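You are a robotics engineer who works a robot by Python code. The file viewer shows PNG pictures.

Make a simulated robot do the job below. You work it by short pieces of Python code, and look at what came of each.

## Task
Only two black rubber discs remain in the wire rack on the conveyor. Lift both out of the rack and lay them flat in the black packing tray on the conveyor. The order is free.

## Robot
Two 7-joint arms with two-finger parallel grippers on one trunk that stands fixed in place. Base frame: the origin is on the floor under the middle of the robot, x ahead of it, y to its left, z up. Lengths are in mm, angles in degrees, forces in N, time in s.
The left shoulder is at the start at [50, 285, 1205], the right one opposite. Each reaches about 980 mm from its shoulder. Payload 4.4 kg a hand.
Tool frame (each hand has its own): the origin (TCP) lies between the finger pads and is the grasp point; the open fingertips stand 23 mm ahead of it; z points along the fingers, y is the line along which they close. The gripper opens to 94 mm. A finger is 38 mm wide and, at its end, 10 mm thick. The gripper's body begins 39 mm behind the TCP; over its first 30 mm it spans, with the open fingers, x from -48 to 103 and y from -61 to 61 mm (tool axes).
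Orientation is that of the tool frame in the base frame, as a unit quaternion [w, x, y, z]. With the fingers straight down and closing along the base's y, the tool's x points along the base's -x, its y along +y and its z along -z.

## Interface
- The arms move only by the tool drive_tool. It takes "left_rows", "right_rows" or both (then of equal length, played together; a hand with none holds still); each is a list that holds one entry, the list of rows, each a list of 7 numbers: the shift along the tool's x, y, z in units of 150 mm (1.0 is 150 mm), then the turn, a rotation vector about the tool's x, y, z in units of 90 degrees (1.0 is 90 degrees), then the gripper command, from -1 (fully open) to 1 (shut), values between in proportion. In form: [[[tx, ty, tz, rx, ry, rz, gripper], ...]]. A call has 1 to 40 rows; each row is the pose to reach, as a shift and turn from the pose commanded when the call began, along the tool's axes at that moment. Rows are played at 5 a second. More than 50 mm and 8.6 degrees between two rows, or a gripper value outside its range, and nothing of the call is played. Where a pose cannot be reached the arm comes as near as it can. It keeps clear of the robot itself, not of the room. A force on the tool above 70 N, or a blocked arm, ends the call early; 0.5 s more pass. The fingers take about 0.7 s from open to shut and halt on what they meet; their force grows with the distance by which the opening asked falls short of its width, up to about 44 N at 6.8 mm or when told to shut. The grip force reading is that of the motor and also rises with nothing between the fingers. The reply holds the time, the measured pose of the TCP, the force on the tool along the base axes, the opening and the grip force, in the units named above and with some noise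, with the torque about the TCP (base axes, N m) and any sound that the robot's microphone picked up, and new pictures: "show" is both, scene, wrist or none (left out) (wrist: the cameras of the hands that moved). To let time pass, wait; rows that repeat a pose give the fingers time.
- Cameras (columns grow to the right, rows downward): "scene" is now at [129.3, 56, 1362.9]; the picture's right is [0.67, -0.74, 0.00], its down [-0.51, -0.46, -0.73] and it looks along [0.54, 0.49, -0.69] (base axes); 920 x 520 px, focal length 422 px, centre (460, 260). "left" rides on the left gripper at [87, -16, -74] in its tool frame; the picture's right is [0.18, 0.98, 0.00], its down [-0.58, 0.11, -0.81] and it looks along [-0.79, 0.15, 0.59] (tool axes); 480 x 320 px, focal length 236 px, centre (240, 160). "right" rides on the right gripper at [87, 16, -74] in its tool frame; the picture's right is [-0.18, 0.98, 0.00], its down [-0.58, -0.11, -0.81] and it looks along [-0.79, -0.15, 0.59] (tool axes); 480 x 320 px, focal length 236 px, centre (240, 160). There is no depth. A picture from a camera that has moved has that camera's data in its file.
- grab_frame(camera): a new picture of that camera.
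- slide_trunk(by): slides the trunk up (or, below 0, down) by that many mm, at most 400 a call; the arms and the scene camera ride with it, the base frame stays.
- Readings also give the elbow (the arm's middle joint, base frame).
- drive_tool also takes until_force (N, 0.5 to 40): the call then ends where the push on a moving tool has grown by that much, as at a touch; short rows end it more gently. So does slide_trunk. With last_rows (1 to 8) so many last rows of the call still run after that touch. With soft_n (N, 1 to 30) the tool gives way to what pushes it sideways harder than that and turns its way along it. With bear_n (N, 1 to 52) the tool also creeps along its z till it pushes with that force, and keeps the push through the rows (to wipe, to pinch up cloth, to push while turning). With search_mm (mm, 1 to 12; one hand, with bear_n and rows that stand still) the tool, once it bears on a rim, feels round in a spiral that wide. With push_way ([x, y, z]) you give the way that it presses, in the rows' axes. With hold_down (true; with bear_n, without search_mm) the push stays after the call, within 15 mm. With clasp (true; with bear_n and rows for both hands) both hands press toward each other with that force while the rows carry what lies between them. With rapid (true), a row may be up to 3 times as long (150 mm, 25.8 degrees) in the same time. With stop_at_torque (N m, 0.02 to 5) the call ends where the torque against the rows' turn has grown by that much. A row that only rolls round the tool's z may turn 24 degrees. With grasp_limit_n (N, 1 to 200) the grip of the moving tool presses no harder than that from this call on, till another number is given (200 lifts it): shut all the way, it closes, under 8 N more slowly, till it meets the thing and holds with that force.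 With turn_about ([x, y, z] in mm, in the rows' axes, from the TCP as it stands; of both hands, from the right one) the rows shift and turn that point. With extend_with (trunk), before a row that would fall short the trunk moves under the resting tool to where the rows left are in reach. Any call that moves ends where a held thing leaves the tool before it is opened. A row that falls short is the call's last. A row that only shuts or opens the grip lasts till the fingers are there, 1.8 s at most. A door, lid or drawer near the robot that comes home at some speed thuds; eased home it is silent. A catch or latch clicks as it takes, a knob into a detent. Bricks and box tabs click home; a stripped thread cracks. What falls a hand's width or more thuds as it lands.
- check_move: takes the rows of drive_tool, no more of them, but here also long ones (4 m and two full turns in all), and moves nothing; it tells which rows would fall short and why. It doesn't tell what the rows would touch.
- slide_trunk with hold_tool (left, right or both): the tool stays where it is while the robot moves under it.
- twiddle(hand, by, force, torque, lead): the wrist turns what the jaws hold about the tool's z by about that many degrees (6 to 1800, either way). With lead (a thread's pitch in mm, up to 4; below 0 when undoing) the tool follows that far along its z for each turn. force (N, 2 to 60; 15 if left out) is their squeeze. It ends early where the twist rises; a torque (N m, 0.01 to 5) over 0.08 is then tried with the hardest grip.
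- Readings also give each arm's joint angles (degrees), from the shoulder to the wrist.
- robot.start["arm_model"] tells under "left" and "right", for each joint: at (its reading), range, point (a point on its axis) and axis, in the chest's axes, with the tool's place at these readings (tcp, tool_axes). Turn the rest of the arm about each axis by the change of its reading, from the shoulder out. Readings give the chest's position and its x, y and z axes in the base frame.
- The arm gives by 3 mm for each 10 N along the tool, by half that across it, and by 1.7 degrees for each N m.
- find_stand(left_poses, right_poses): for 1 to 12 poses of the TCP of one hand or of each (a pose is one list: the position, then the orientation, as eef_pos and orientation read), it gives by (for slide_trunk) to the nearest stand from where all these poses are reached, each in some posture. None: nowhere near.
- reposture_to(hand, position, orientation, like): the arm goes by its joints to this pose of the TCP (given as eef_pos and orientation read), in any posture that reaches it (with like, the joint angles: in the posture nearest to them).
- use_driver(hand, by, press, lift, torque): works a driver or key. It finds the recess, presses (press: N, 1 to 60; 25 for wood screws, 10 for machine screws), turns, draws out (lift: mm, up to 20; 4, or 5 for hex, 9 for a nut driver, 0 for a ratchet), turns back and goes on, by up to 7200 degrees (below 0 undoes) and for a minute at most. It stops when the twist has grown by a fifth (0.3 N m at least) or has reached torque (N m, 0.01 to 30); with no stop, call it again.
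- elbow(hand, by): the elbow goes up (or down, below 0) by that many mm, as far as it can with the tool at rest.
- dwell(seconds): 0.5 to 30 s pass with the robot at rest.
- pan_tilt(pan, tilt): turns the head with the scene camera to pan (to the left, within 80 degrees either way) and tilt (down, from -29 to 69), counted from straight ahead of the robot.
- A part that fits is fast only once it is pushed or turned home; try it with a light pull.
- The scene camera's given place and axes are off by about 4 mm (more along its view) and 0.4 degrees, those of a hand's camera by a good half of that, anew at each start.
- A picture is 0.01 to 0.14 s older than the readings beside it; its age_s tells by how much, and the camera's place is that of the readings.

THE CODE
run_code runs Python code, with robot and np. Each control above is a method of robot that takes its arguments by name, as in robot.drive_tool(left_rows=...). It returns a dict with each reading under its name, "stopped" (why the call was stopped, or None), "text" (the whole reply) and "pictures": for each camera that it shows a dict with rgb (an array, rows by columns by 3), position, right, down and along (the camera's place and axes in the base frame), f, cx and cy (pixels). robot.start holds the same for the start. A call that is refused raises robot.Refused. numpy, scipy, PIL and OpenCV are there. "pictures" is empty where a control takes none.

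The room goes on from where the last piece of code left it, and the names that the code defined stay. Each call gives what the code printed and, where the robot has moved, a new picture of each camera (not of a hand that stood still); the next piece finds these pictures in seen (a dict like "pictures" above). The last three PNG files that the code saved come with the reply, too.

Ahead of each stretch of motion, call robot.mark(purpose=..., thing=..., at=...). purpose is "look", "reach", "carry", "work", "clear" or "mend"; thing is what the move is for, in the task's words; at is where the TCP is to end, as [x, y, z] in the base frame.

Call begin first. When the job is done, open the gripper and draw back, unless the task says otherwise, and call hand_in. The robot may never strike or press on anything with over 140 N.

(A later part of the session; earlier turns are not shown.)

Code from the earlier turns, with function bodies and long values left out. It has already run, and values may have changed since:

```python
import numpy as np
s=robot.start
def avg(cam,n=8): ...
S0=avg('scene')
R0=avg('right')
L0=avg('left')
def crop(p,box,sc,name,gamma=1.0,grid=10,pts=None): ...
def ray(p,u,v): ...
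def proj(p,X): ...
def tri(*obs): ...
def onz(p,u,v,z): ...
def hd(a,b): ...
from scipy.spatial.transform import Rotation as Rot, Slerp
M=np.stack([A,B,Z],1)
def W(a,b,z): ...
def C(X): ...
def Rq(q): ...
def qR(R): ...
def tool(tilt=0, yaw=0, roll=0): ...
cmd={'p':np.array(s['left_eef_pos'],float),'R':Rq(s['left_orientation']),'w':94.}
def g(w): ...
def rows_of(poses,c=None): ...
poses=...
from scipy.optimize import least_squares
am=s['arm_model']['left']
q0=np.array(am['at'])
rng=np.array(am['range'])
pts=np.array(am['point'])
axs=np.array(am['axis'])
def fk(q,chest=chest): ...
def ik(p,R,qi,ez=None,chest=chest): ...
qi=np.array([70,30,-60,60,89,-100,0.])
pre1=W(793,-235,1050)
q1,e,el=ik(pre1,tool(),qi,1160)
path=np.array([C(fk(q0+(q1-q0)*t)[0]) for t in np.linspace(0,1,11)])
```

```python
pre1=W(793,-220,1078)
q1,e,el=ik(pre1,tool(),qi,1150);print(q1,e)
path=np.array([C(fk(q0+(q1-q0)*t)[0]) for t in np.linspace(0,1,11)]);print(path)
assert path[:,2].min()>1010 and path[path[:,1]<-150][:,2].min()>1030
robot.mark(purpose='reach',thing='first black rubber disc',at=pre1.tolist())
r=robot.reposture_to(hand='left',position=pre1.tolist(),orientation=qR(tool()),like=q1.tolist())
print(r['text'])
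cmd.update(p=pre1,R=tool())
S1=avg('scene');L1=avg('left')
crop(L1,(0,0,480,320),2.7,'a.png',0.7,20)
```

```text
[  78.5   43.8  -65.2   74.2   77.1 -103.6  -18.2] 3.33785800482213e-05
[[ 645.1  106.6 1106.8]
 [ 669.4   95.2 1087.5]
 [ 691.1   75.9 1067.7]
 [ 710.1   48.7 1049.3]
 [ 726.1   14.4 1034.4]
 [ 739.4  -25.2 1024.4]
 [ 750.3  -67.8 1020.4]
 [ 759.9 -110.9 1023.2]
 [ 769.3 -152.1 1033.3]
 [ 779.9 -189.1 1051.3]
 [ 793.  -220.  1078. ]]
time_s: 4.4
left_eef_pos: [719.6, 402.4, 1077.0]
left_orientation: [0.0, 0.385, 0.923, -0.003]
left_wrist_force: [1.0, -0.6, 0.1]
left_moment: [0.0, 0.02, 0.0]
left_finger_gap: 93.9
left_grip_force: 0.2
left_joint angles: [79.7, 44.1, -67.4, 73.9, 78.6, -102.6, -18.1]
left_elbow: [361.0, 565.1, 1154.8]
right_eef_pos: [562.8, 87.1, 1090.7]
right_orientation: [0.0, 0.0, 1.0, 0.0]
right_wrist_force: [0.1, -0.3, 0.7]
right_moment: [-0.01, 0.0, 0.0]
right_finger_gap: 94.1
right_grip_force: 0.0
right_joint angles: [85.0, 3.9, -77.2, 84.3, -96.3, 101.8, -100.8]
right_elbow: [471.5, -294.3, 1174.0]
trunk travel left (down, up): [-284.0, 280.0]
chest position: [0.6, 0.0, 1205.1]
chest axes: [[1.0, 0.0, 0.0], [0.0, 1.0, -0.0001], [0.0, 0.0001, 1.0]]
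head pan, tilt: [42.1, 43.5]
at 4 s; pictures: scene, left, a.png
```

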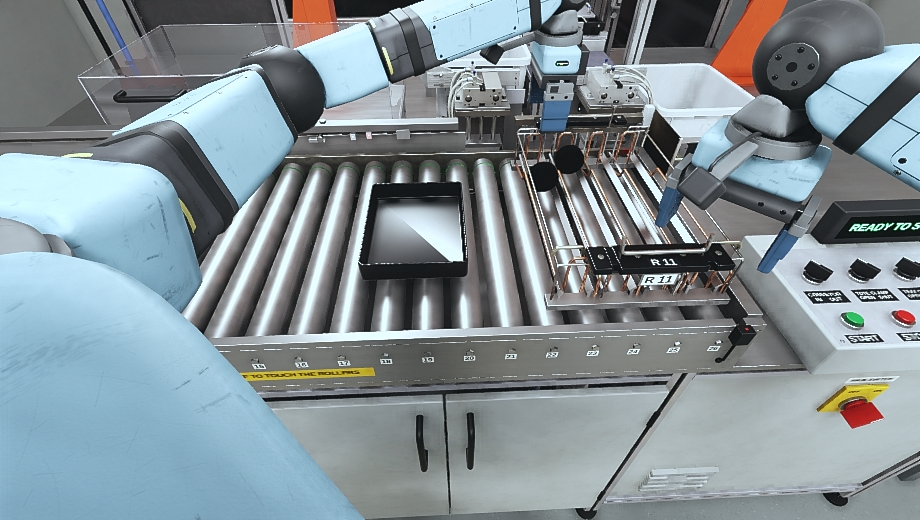

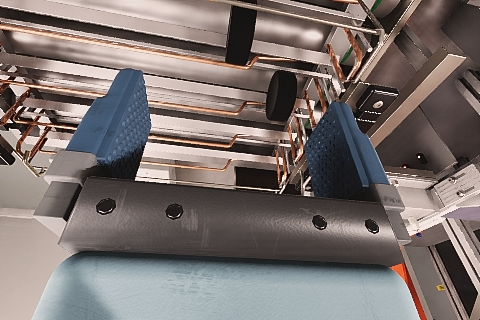

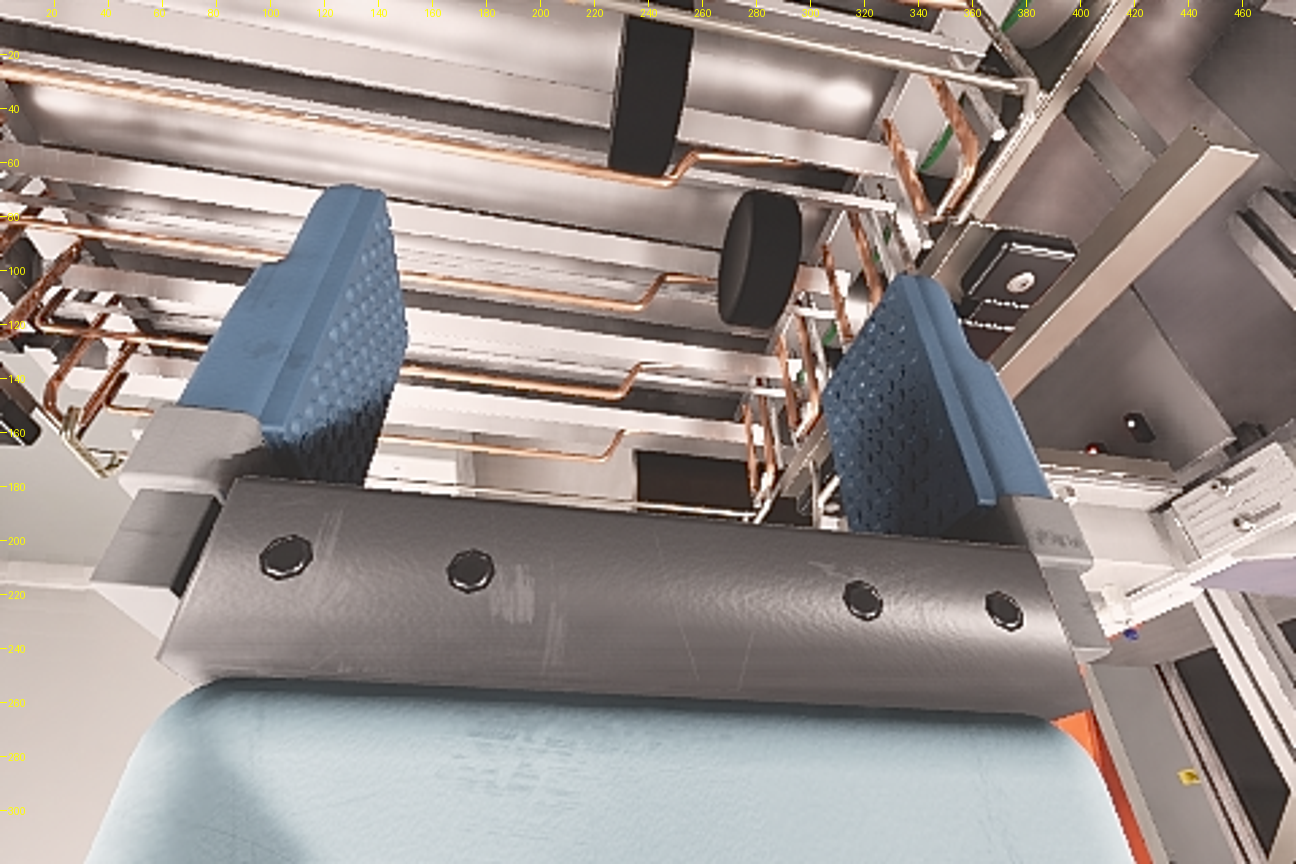

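```python
crop(L1,(200,0,400,150),6.4,'a.png',0.6)
from scipy.spatial import ConvexHull
from scipy.ndimage import map_coordinates
def edgepts(p,c,rmax,angs,thr=18):
    gimg=np.array(p['rgb'],float).mean(2);out=[]
    for t in np.radians(angs):
        rr=np.arange(0,rmax,0.1);u=c[0]+rr*np.cos(t);v=c[1]+rr*np.sin(t)
        val=map_coordinates(gimg,[v-.5,u-.5],order=1,mode='nearest')
        i=np.argmax(val>75)
        if i>0 and v[i]>1:
            hi=val[i:i+15].max();lo=np.median(val[max(0,i-40):i-10]);m=(hi+lo)/2
            j=max(0,i-15)+np.argmax(val[max(0,i-15):]>m)
            out.append((u[j],v[j]))
    return np.array(out)
def cyl(c,D,t,yaw=0,lean=0):
    th=np.linspace(0,2*np.pi,90,endpoint=False)
    P=np.concatenate([np.stack([0*th+k*t/2,D/2*np.cos(th),D/2*np.sin(th)],1) for k in(-1,1)])
    P=Rot.from_euler('zy',[yaw,lean],degrees=True).apply(P)+c
    return P@M.T
def sd(p,P,e):
    h=ConvexHull(proj(p,P));return (e@h.equations[:,:2].T+h.equations[:,2]).max(1)
e2s=edgepts(S1,(569,159.5),22,np.arange(0,360,8))
e2l=edgepts(L1,(281,96),35,np.arange(0,360,8))
e1s=edgepts(S1,(543,176.7),22,np.arange(-130,110,8))
e1l=edgepts(L1,(240,38),35,np.arange(-50,240,6))
def f(x):
    P1=cyl([x[0],x[1],x[2]],x[6],x[7]);P2=cyl(x[3:6],x[6],x[7])
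    return np.concatenate([sd(S1,P1,e1s),sd(L1,P1,e1l),sd(S1,P2,e2s),sd(L1,P2,e2l)])
o=least_squares(f,[793,-235,940,850,-297,940,55,18],loss='soft_l1',f_scale=.5);print(o.x,np.abs(o.fun).mean())
crop(L1,(210,0,320,130),8,'b.png',0.6,pts=np.concatenate([proj(L1,cyl(o.x[:3],*o.x[6:])),proj(L1,cyl(o.x[3:6],*o.x[6:]))]))
crop(S1,(505,85,625,205),9,'c.png',0.6,pts=np.concatenate([proj(S1,cyl(o.x[:3],*o.x[6:])),proj(S1,cyl(o.x[3:6],*o.x[6:])),proj(S1,np.array(r['left_eef_pos'])+Rq(r['left_orientation']).apply([[x,y,23] for x in(-19,19) for y in (-57,-47,47)]))]))
```

```text
[ 795.7 -233.2  936.   854.3 -296.   937.4   56.8   19.1] 1.2287393911975895
at 4 s; pictures: a.png, b.png, c.png
```

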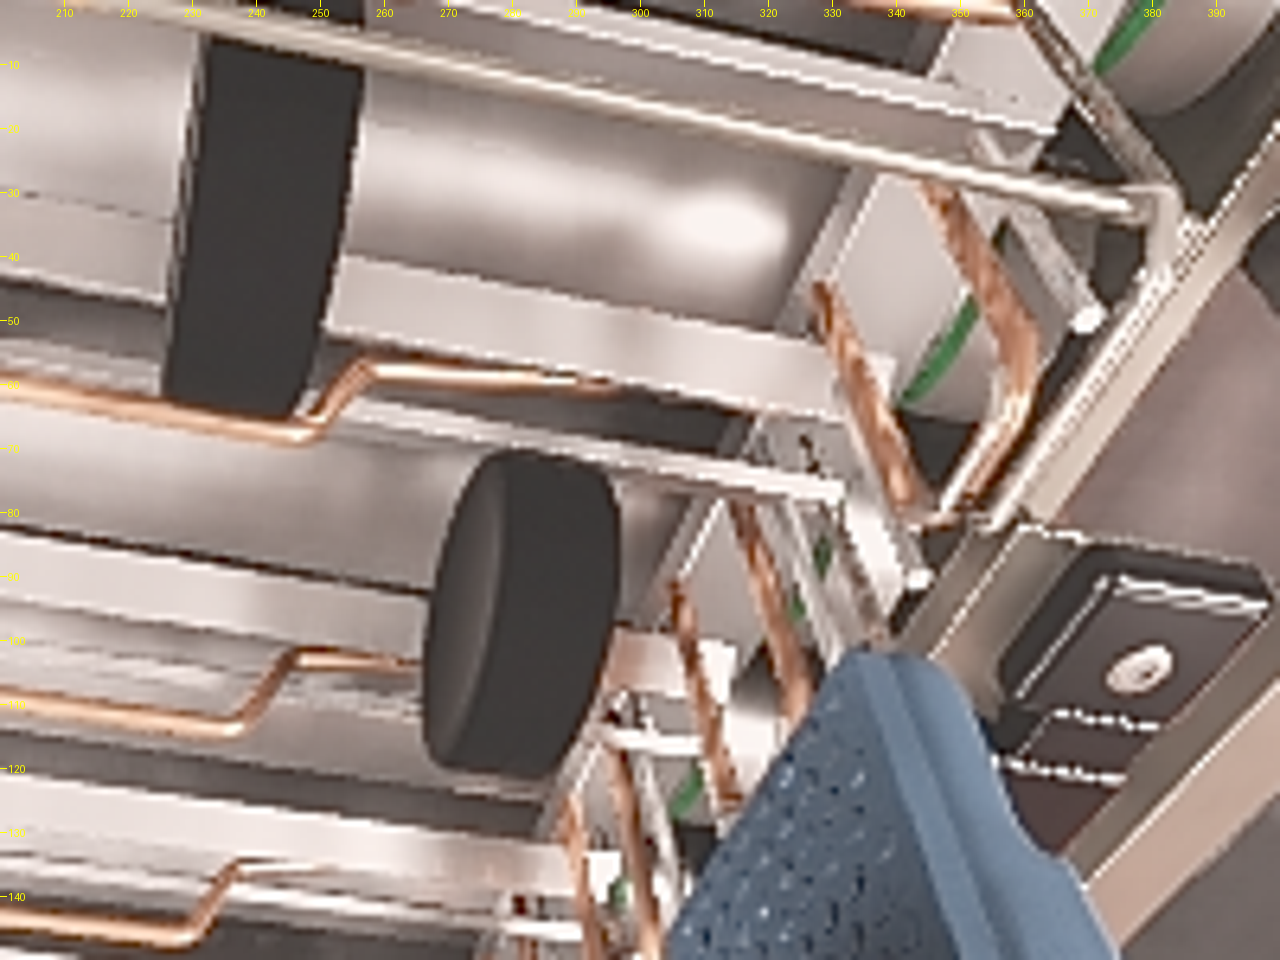

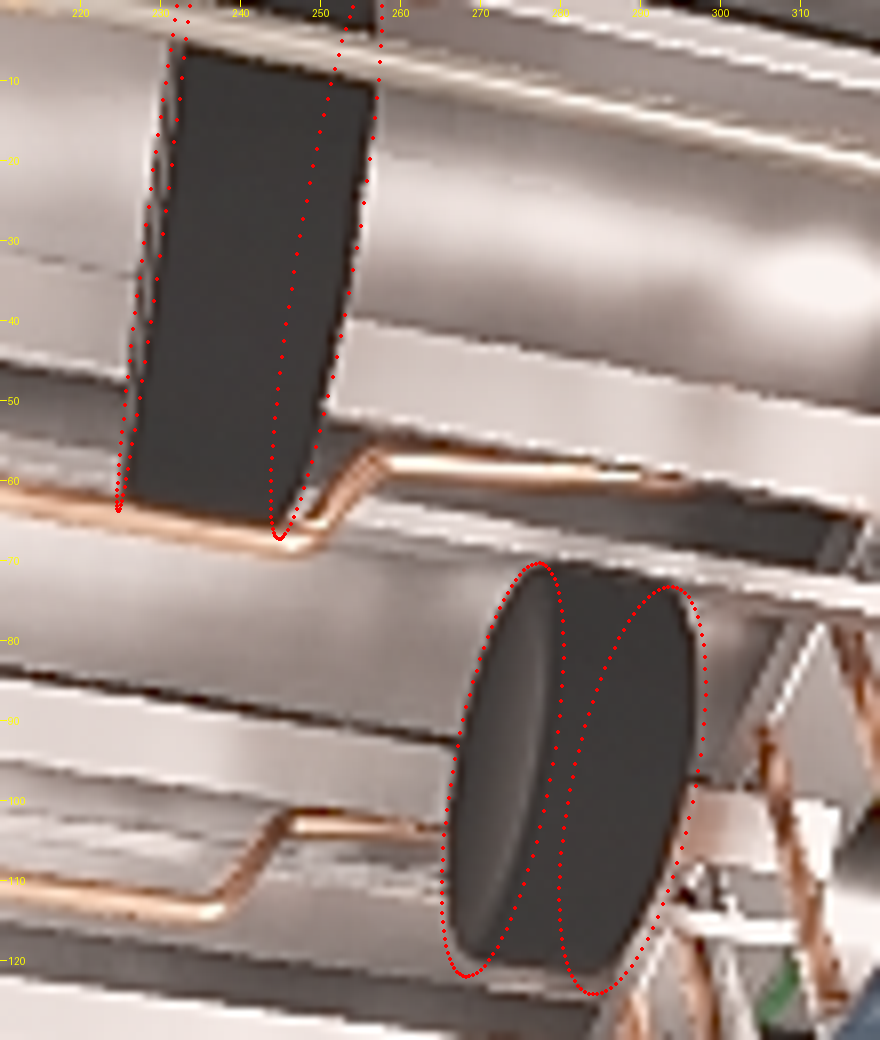

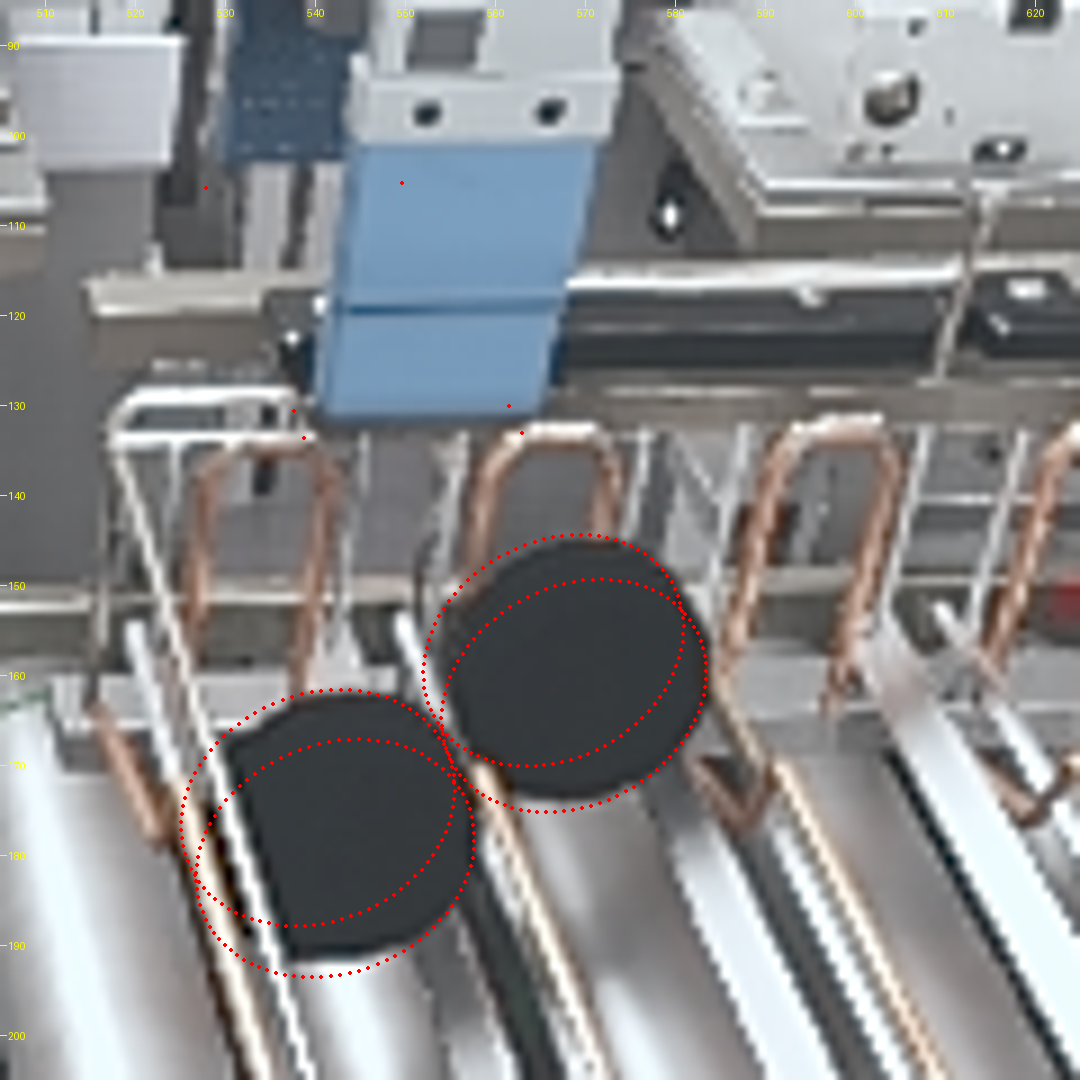

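```python
def fix(p): q=dict(p);q['cx']=460+2.1;q['cy']=260-1.9;return q
S1c=fix(S1);S0c=fix(S0)
def f(x):
    P1=cyl([x[0],x[1],x[2]],x[6],x[7]);P2=cyl(x[3:6],x[6],x[7])
    return np.concatenate([sd(S1c,P1,e1s),sd(L1,P1,e1l),sd(S1c,P2,e2s),sd(L1,P2,e2l)])
o=least_squares(f,[793,-235,940,850,-297,940,55,18],loss='soft_l1',f_scale=.5);print(o.x,np.abs(o.fun).mean())
fit=o.x
def T(*obs): X,e=tri(*obs);return C(X),e
print('side wire corner',T((S0c,517.6,133.6),(L1,379,32)))
print('divider bend top 1-2',T((S0c,558.5,170.5),(L1,248.5,67.5)))
print('divider bend top 2-3',T((S0c,591,170),(L1,237,113.5)))
print('divider bend low 2-3',T((S0c,587.5,176.5),(L1,246,102)))
print('plate screw',T((S0c,542,118.5),(L1,378.3,104.3)))
print('plate corner',T((S0c,536,122.5),(L1,373,90)))
print('hoop top 1',T((S0c,535.5,134),(L1,354,72)))
print('base corner',T((S0c,511.5,165.5),(L1,357,0)))
print('bar end',T((S0c,515.5,119.5),(L1,447,54)))
print('tray far right',T((S0c,340+726/6,160+130/6),(L0,205,151)))
print('tray far left',T((S0c,340+198/6,160+142/6),(L0,288,113)))
print('tray near right',T((S0c,340+767/6,160+612/6),(L0,82,56)))
print('tray floor far right',T((S0c,340+708/6,160+218/6),(L0,206,136.5)))
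print('handle tip L',T((S0c,624,236.7),(R0,390.5,32.5)))
print('near screw',T((S0c,718.3,252.5),(R0,250.7,126)))
for z in [1010,1020,1030]: print(C(onz(S0c,558,107,z)),C(onz(S0c,555.5,128,z-25)),C(onz(S0c,624,236.7,z)))
tips=np.array(r['left_eef_pos'])+Rq(r['left_orientation']).apply([[x,y,23] for x in(-19,19) for y in (-57,-47,47,57)])
crop(L1,(60,40,420,220),3.5,'a.png',0.7,20,proj(L1,tips))
crop(S0,(510,90,660,170),8.5,'b.png',0.7,10)
crop(S1,(460,0,620,140),7,'c.png',0.7,10)
```

```text
[ 796.  -234.5  933.6  854.6 -295.1  935.2   55.9   19.5] 0.9824824287844846
side wire corner (array([ 895.7, -197.1,  970.4]), array([0.8, 0.8]))
divider bend top 1-2 (array([ 810.8, -264.8,  937.3]), array([0.3, 0.3]))
divider bend top 2-3 (array([ 809.9, -326.7,  937.6]), array([0.8, 0.8]))
divider bend low 2-3 (array([ 821.3, -326.9,  915.3]), array([0.2, 0.2]))
plate screw (array([ 925.7, -248.5,  986.4]), array([0.5, 0.5]))
plate corner (array([ 911.4, -234.9,  985.7]), array([1.4, 1.4]))
hoop top 1 (array([ 898.2, -233.1,  967.5]), array([0.6, 0.6]))
base corner (array([ 904. , -196.7,  895. ]), array([5.2, 5.2]))
bar end (array([ 963.3, -203. ,  967.7]), array([1.3, 1.3]))
tray far right (array([808.7, -80.9, 919.5]), array([0.1, 0.1]))
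tray far left (array([803.5,  82.7, 924.5]), array([1.1, 1.1]))
tray near right (array([590.9, -81.8, 918.8]), array([0.5, 0.5]))
tray floor far right (array([801.2, -75.1, 892.3]), array([0.9, 0.9]))
handle tip L (array([ 517.9, -268.2, 1025.8]), array([1.8, 1.8]))
near screw (array([ 525.6, -408.8,  983.7]), array([0.8, 0.8]))
[ 923.8 -276.2 1010. ] [ 886.1 -267.3  985. ] [ 533.4 -278.5 1010. ]
[ 901.3 -269.8 1020. ] [ 866.1 -261.5  995. ] [ 522.  -272.1 1020. ]
[ 878.8 -263.5 1030. ] [ 846.2 -255.8 1005. ] [ 510.6 -265.6 1030. ]
at 4 s; pictures: a.png, b.png, c.png
```

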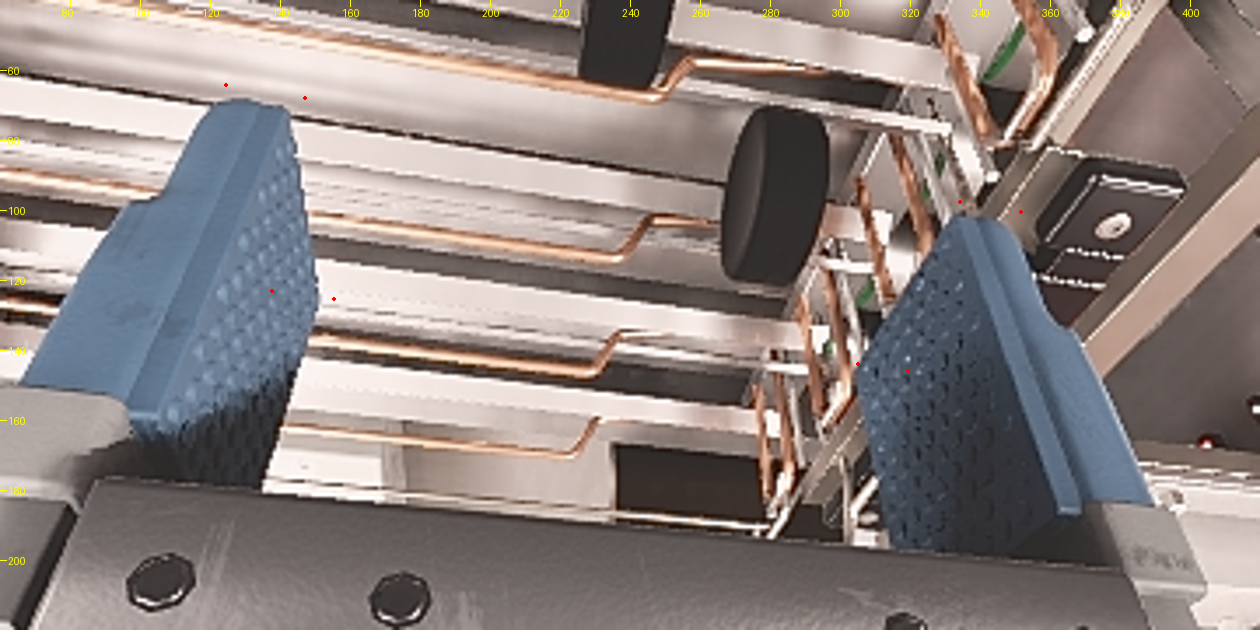

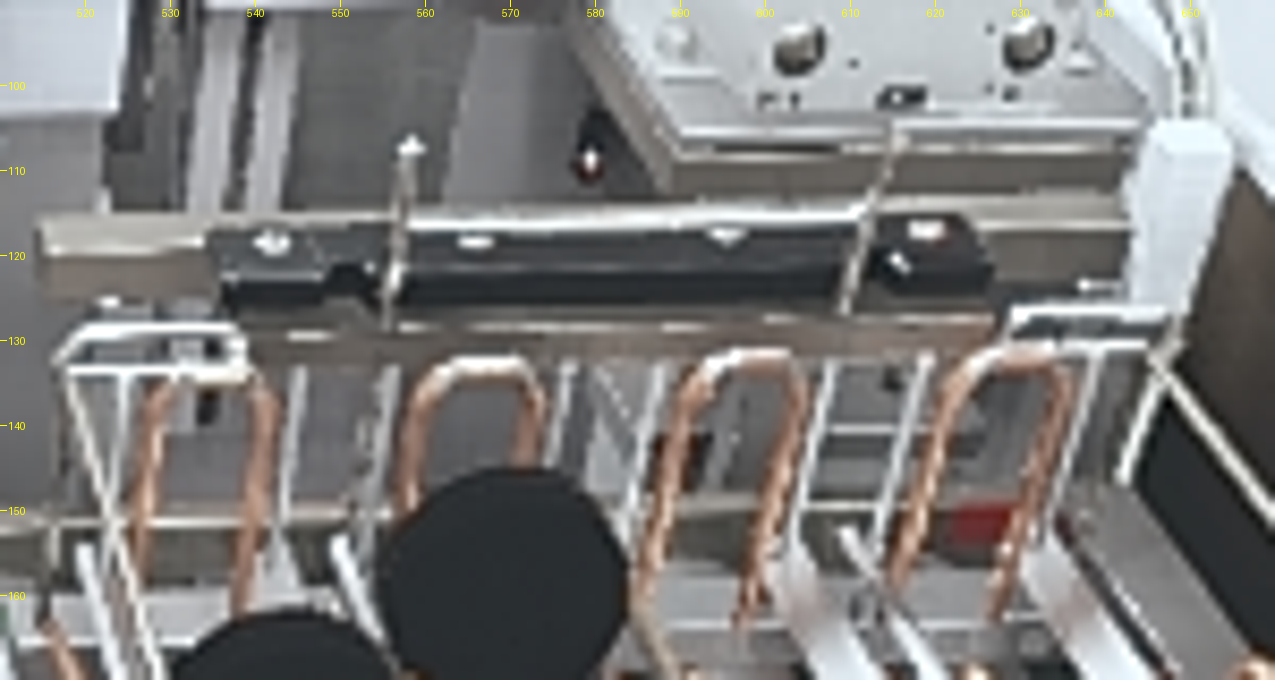

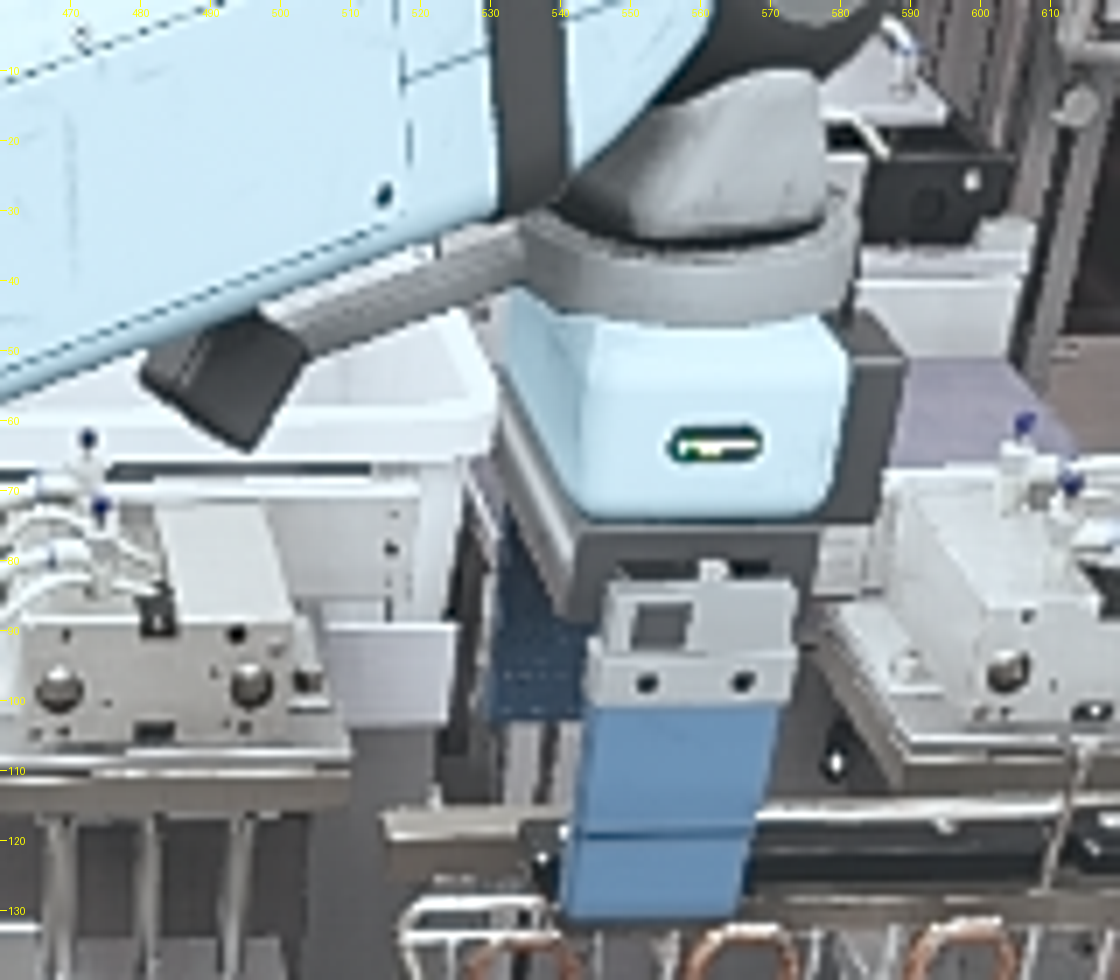

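```python
def ss(t): t=np.clip(t,0,1);return t*t*(3-2*t)
def bez(P,t):
    P=[np.array(p,float) for p in P]
    while len(P)>1: P=[(1-t)*a+t*b for a,b in zip(P[:-1],P[1:])]
    return P[0]
def seg(ctrl,R1,w1,n,c=None,rot=(0,1),grip=(0,1)):
    c=c or cmd
    sl=Slerp([0,1],Rot.concatenate([c['R'],R1]));out=[]
    for i in range(1,n+1):
        t=i/n
        out.append((bez([c['p']]+list(ctrl),ss(t)),sl(float(ss((t-rot[0])/(rot[1]-rot[0])))),c['w']+(w1-c['w'])*float(np.clip((t-grip[0])/(grip[1]-grip[0]),0,1))))
    return out
def state(r):
    print('t',r['time_s'],'stop',r['stopped'],'tcp',C(r['left_eef_pos']),'rot err',np.degrees((Rq(r['left_orientation'])*cmd['R'].inv()).as_rotvec()),'F',C(r['left_wrist_force']),'gap',r['left_finger_gap'],'grip',r['left_grip_force'],'q',r['left_joint angles'],'elbow',C(r['left_elbow']))
    for k in r:
        if k not in s and k!='pictures': print(k,r[k])
def play(poses,**kw):
    r=robot.drive_tool(left_rows=rows_of(poses),**kw)
    p,R,w=poses[-1]
    if r['stopped']: cmd.update(p=np.array(r['left_eef_pos'],float),R=Rq(r['left_orientation']),w=w)
    else: cmd.update(p=p,R=R,w=w)
    state(r);return r
g1=W(797.3,-234,963.5)
ps=seg([W(797.3,-234,1040),W(797.3,-234,1010),g1],tool(),48,10,grip=(0,0.5))
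chk=robot.check_move(left_rows=rows_of(ps+[(W(797,-234,1050),tool(),40),(W(740,-30,990),tool(50),40),(W(740,-30,935),tool(50),40),(W(700,-30,1000),tool(40),40),(W(855,-310,1060),tool(),40),(W(855,-300,962),tool(),40),(W(855,-310,1060),tool(),40),(W(740,38,990),tool(50),40),(W(740,38,935),tool(50),40),(W(705,38,932),tool(50),40)]))['text'];print(chk)
robot.mark(purpose='reach',thing='first black rubber disc',at=g1.tolist())
r=play(ps)
S2=avg('scene');L2=avg('left')
crop(L2,(0,0,480,320),2.7,'a.png',0.7,20,np.concatenate([proj(L2,cyl(fit[:3],*fit[6:])),proj(L2,cyl(fit[3:6],*fit[6:]))]))
crop(S2,(490,90,630,210),8,'b.png',0.7)
```

```text
every row is in reach
t 6.8 stop None tcp [ 799.4 -233.9  963.5] rot err [-0.3  0.1 -0.1] F [-0.4 -0.2 -0.4] gap 48.2 grip 0.0 q [72.2, 41.8, -70.1, 69.9, 75.1, -92.7, -19.8] elbow [ 643.1  137.6 1109. ]
left joints allow a turn about the tool's z of [150.0, -190.0]
at 7 s; pictures: scene, left, a.png, b.png
```

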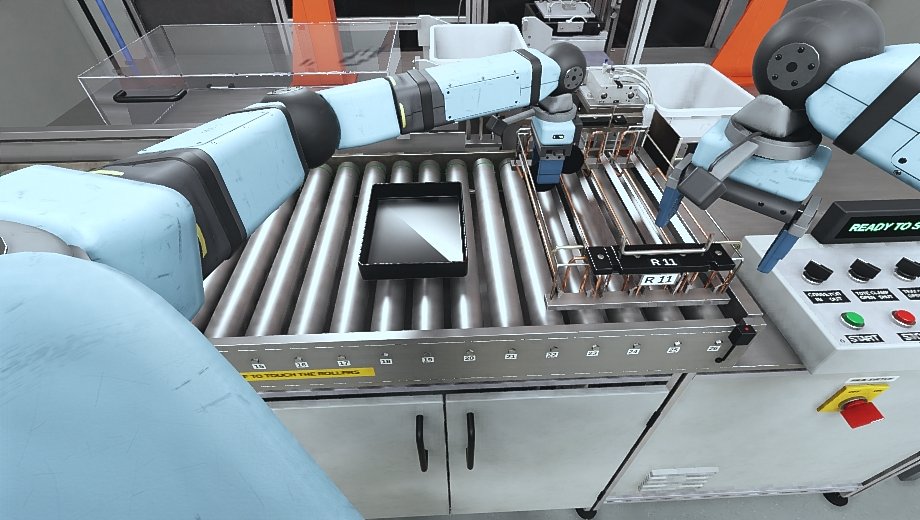

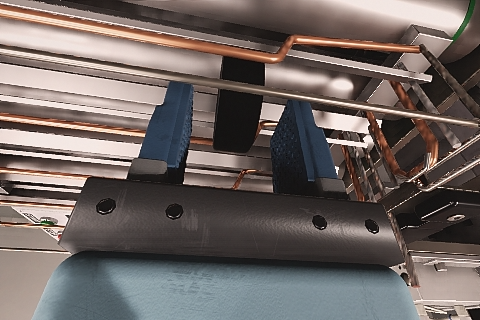

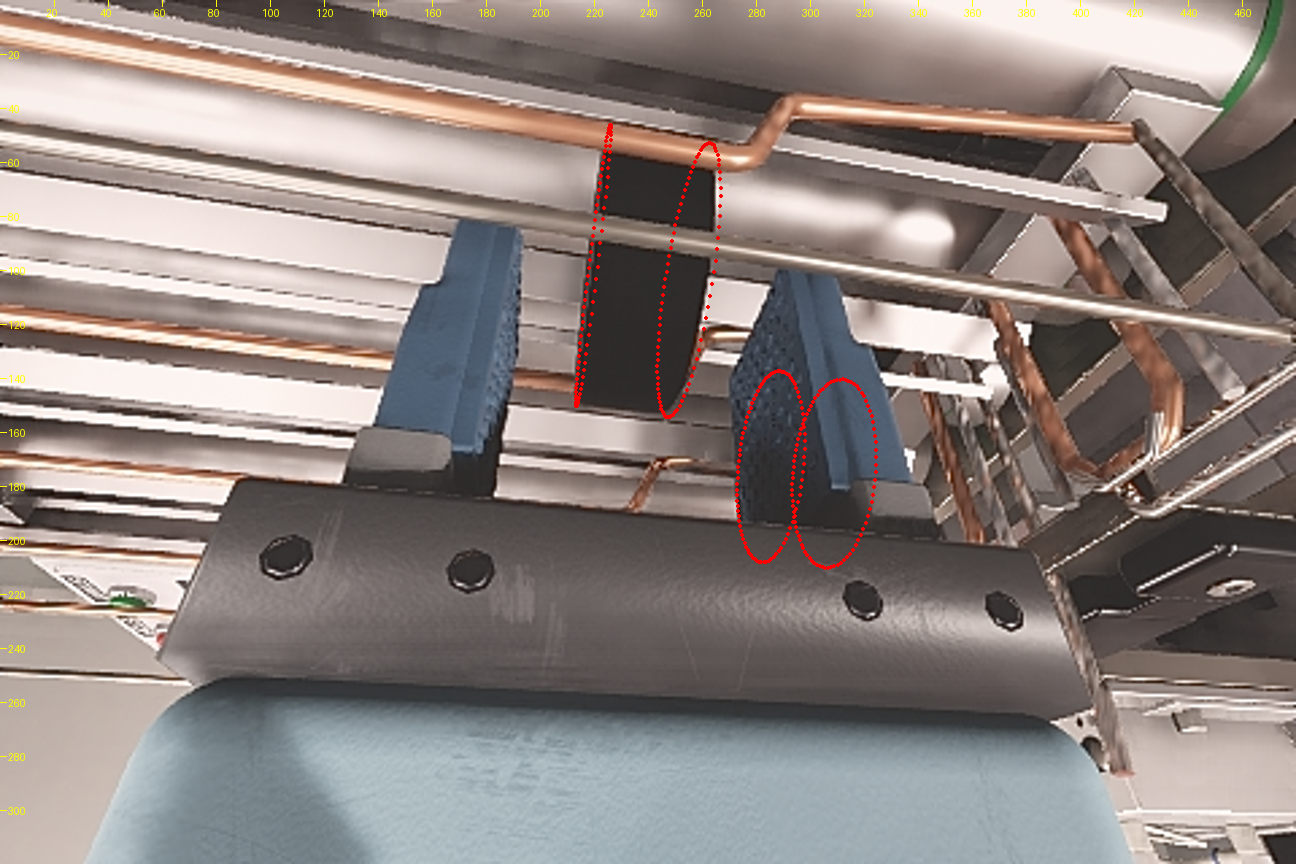

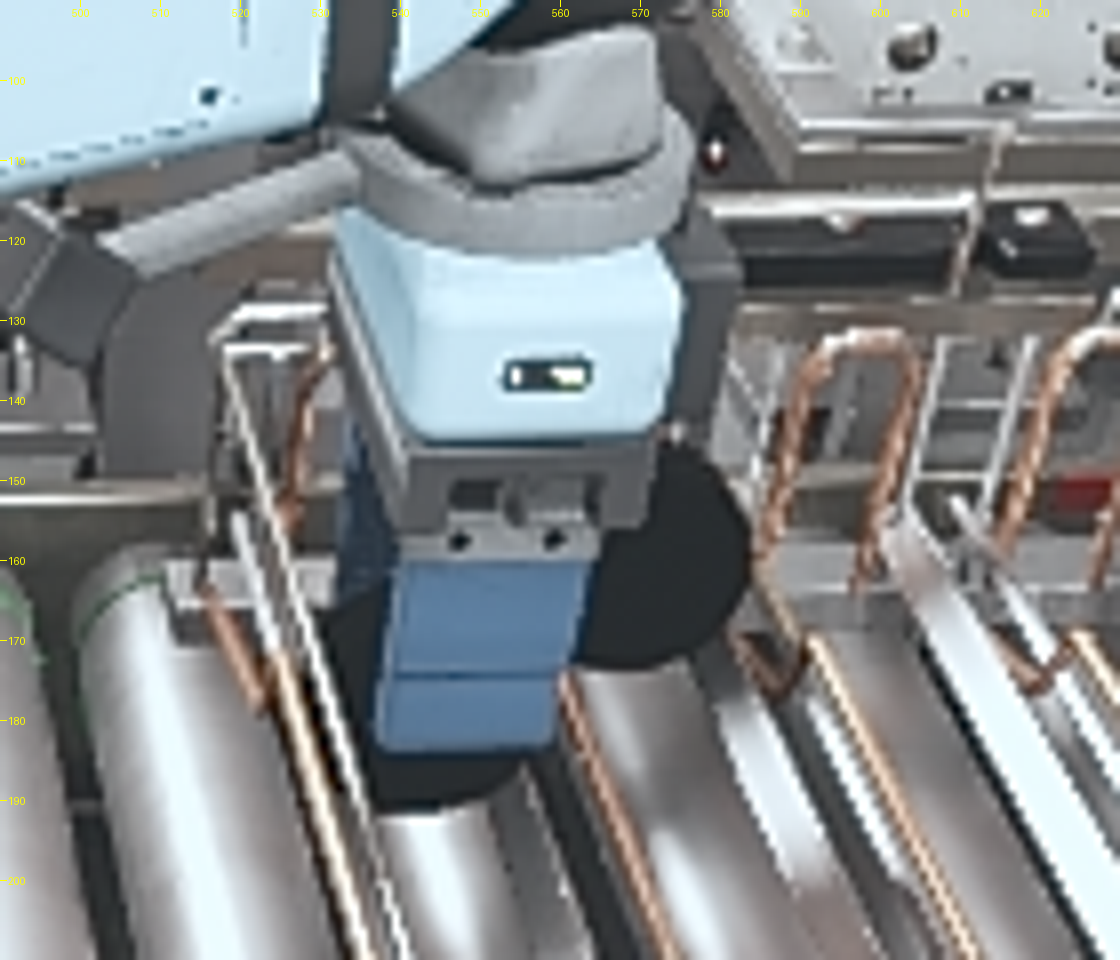

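```python
print('pin top',T((S0c,558.3,107),(L2,416,286.5)))
print('pin bottom',T((S0c,555.5,128),(L2,389,213)))
print('plate screw',T((S0c,542,118.5),(L1,378.3,104.3),(L2,456,217.5)),T((L1,378.3,104.3),(L2,456,217.5)))
r=play([(cmd['p'],cmd['R'],0)],grasp_limit_n=35)
print(r['text'])
L3=avg('left')
crop(L3,(140,20,340,220),5,'a.png',0.6,20)
```

```text
pin top (array([ 903.6, -271.4, 1018.1]), array([0.8, 0.8]))
pin bottom (array([ 906. , -273. ,  974.4]), array([0.5, 0.5]))
plate screw (array([ 926.1, -249. ,  985.7]), array([0.7, 0.6, 0.8])) (array([ 927.8, -250.7,  984.3]), array([0.2, 0.2]))
t 8.2 stop None tcp [ 799.3 -234.   963.6] rot err [-0.3 -0.1 -0.1] F [ 0.4  0.3 -0.2] gap 19.4 grip 34.8 q [72.2, 41.8, -70.1, 70.0, 75.1, -92.7, -19.7] elbow [ 643.1  137.6 1109. ]
left_mean force [0.17, 0.11, 0.28]
right_mean force [-0.11, -0.11, -0.05]
left joints allow a turn about the tool's z of [150.0, -190.0]
time_s: 8.2
left_eef_pos: [732.0, 397.2, 963.6]
left_orientation: [0.002, 0.385, 0.923, -0.002]
left_wrist_force: [0.1, 0.5, -0.2]
left_mean force: [0.17, 0.11, 0.28]
left_moment: [0.05, -0.03, -0.01]
left_finger_gap: 19.4
left_grip_force: 34.8
left_joint angles: [72.2, 41.8, -70.1, 70.0, 75.1, -92.7, -19.7]
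left_elbow: [359.4, 550.8, 1109.0]
right_eef_pos: [562.9, 87.0, 1090.6]
right_orientation: [0.0, 0.0, 1.0, 0.0]
right_wrist_force: [-0.2, 0.2, 1.2]
right_mean force: [-0.11, -0.11, -0.05]
right_moment: [-0.02, 0.03, 0.0]
right_finger_gap: 94.1
right_grip_force: 0.1
right_joint angles: [85.1, 3.9, -77.2, 84.3, -96.3, 101.8, -100.8]
right_elbow: [471.5, -294.3, 1174.0]
left joints allow a turn about the tool's z of: [150.0, -190.0]
trunk travel left (down, up): [-284.0, 280.0]
chest position: [0.6, -0.1, 1205.0]
chest axes: [[1.0, 0.0, 0.0], [0.0, 1.0, 0.0], [0.0, 0.0, 1.0]]
head pan, tilt: [42.1, 43.5]
at 8 s; pictures: scene, left, a.png
```

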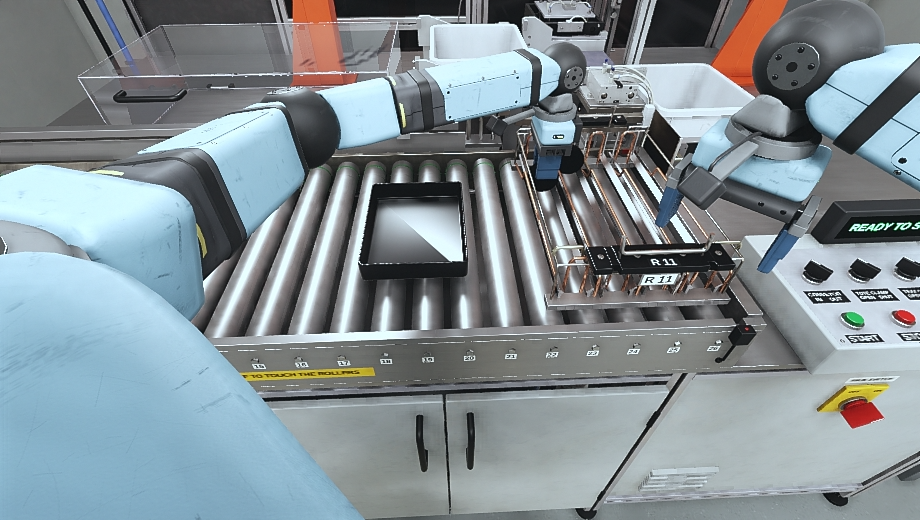

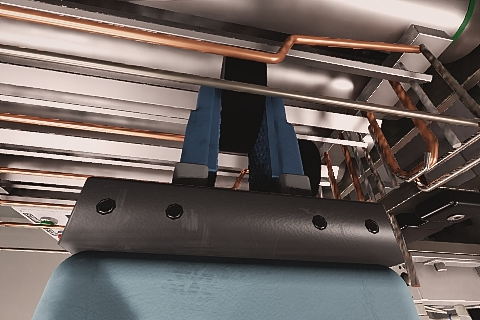

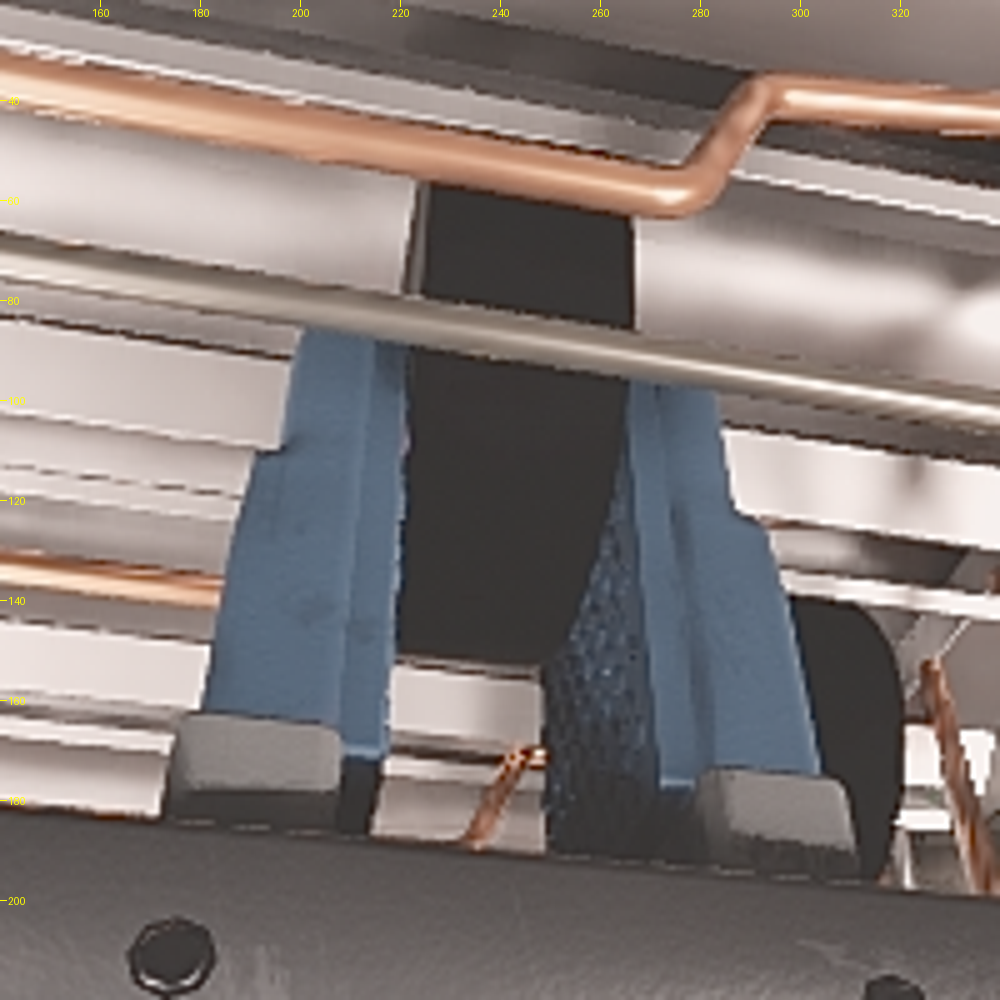

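```python
def seg2(ctrl,R1,w1,n,c=None,rot=(0,1),grip=(0,1)):
    # as seg, but evenly paced along the curve, with soft start and end
    c=c or cmd
    ts=np.linspace(0,1,400);Pp=np.array([bez([c['p']]+list(ctrl),t) for t in ts])
    L=np.r_[0,np.cumsum(np.linalg.norm(np.diff(Pp,axis=0),axis=1))];L/=L[-1]
    out=seg(ctrl,R1,w1,n,c,rot,grip)
    return [(bez([c['p']]+list(ctrl),np.interp(ss((i+1)/n),L,ts)),R,w) for i,(p,R,w) in enumerate(out)]
def discpts(p,R,zc=29):
    th=np.linspace(0,2*np.pi,60)
    return p+R.apply(np.concatenate([np.stack([27.7*np.cos(th),0*th+k*9.8,zc+27.7*np.sin(th)],1) for k in(-1,1)]))
def wireclear(ps):
    out=[]
    for p,R,w in ps:
        D=C(discpts(p,R));out.append(np.hypot(D[:,1]+197,D[:,2]-970).min())
    return np.array(out)
over1=W(725,36,951)
ps=seg2([W(797.3,-234,1040),W(797.3,-240,1090),W(797,-234,1100),W(735,0,1070),W(725,36,1020),over1],tool(50),0,22,rot=(0.28,0.92))
print(np.array([C(p) for p,R,w in ps]));print(wireclear(ps))
chk=robot.check_move(left_rows=rows_of(ps))['text'];print(chk)
assert 'every row' in chk and wireclear(ps).min()>8
robot.mark(purpose='carry',thing='first black rubber disc',at=W(725,36,936).tolist())
r=play(ps)
S4=avg('scene');L4=avg('left')
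dp=discpts(np.array(r['left_eef_pos']),Rq(r['left_orientation']))
crop(L4,(0,0,480,320),2.7,'a.png',0.55,20,proj(L4,dp))
crop(S4,(330,140,500,300),6,'b.png',0.6,10,proj(fix(S4),dp))
```

```text
[[ 797.3 -234.   966. ]
 [ 797.3 -234.   973.4]
 [ 797.3 -234.2  985. ]
 [ 797.2 -234.3 1000.4]
 [ 797.  -233.9 1019.2]
 [ 796.  -230.7 1040.5]
 [ 792.6 -218.3 1060.5]
 [ 786.5 -195.7 1070.9]
 [ 779.5 -169.4 1073.7]
 [ 772.3 -142.  1072.2]
 [ 765.  -114.5 1068. ]
 [ 757.9  -87.3 1061.6]
 [ 750.9  -61.1 1053.4]
 [ 744.4  -36.5 1043.5]
 [ 738.4  -14.1 1031.7]
 [ 733.3    5.  1018.1]
 [ 729.4   19.8 1002.9]
 [ 726.8   29.3  987. ]
 [ 725.5   34.   972.3]
 [ 725.1   35.6  960.9]
 [ 725.    36.   953.5]
 [ 725.    36.   951. ]]
[ 21.9  17.4  12.1   9.7  14.4  25.8  37.3  43.9  51.3  63.1  79.2  98.2 118.5 138.8 158.1 175.3 189.2 198.7 203.5 205.9 207.  207.4]
every row is in reach
t 12.9 stop None tcp [724.9  35.4 951.2] rot err [-0.2  0.1 -0.1] F [ 0.9 -0.4  0.5] gap 19.3 grip 34.7 q [57.0, 83.2, -79.4, 124.8, 22.6, -78.4, 11.1] elbow [ 569.6  419.6 1168.1]
left joints allow a turn about the tool's z of [180.0, -160.0]
at 13 s; pictures: scene, left, a.png, b.png
```

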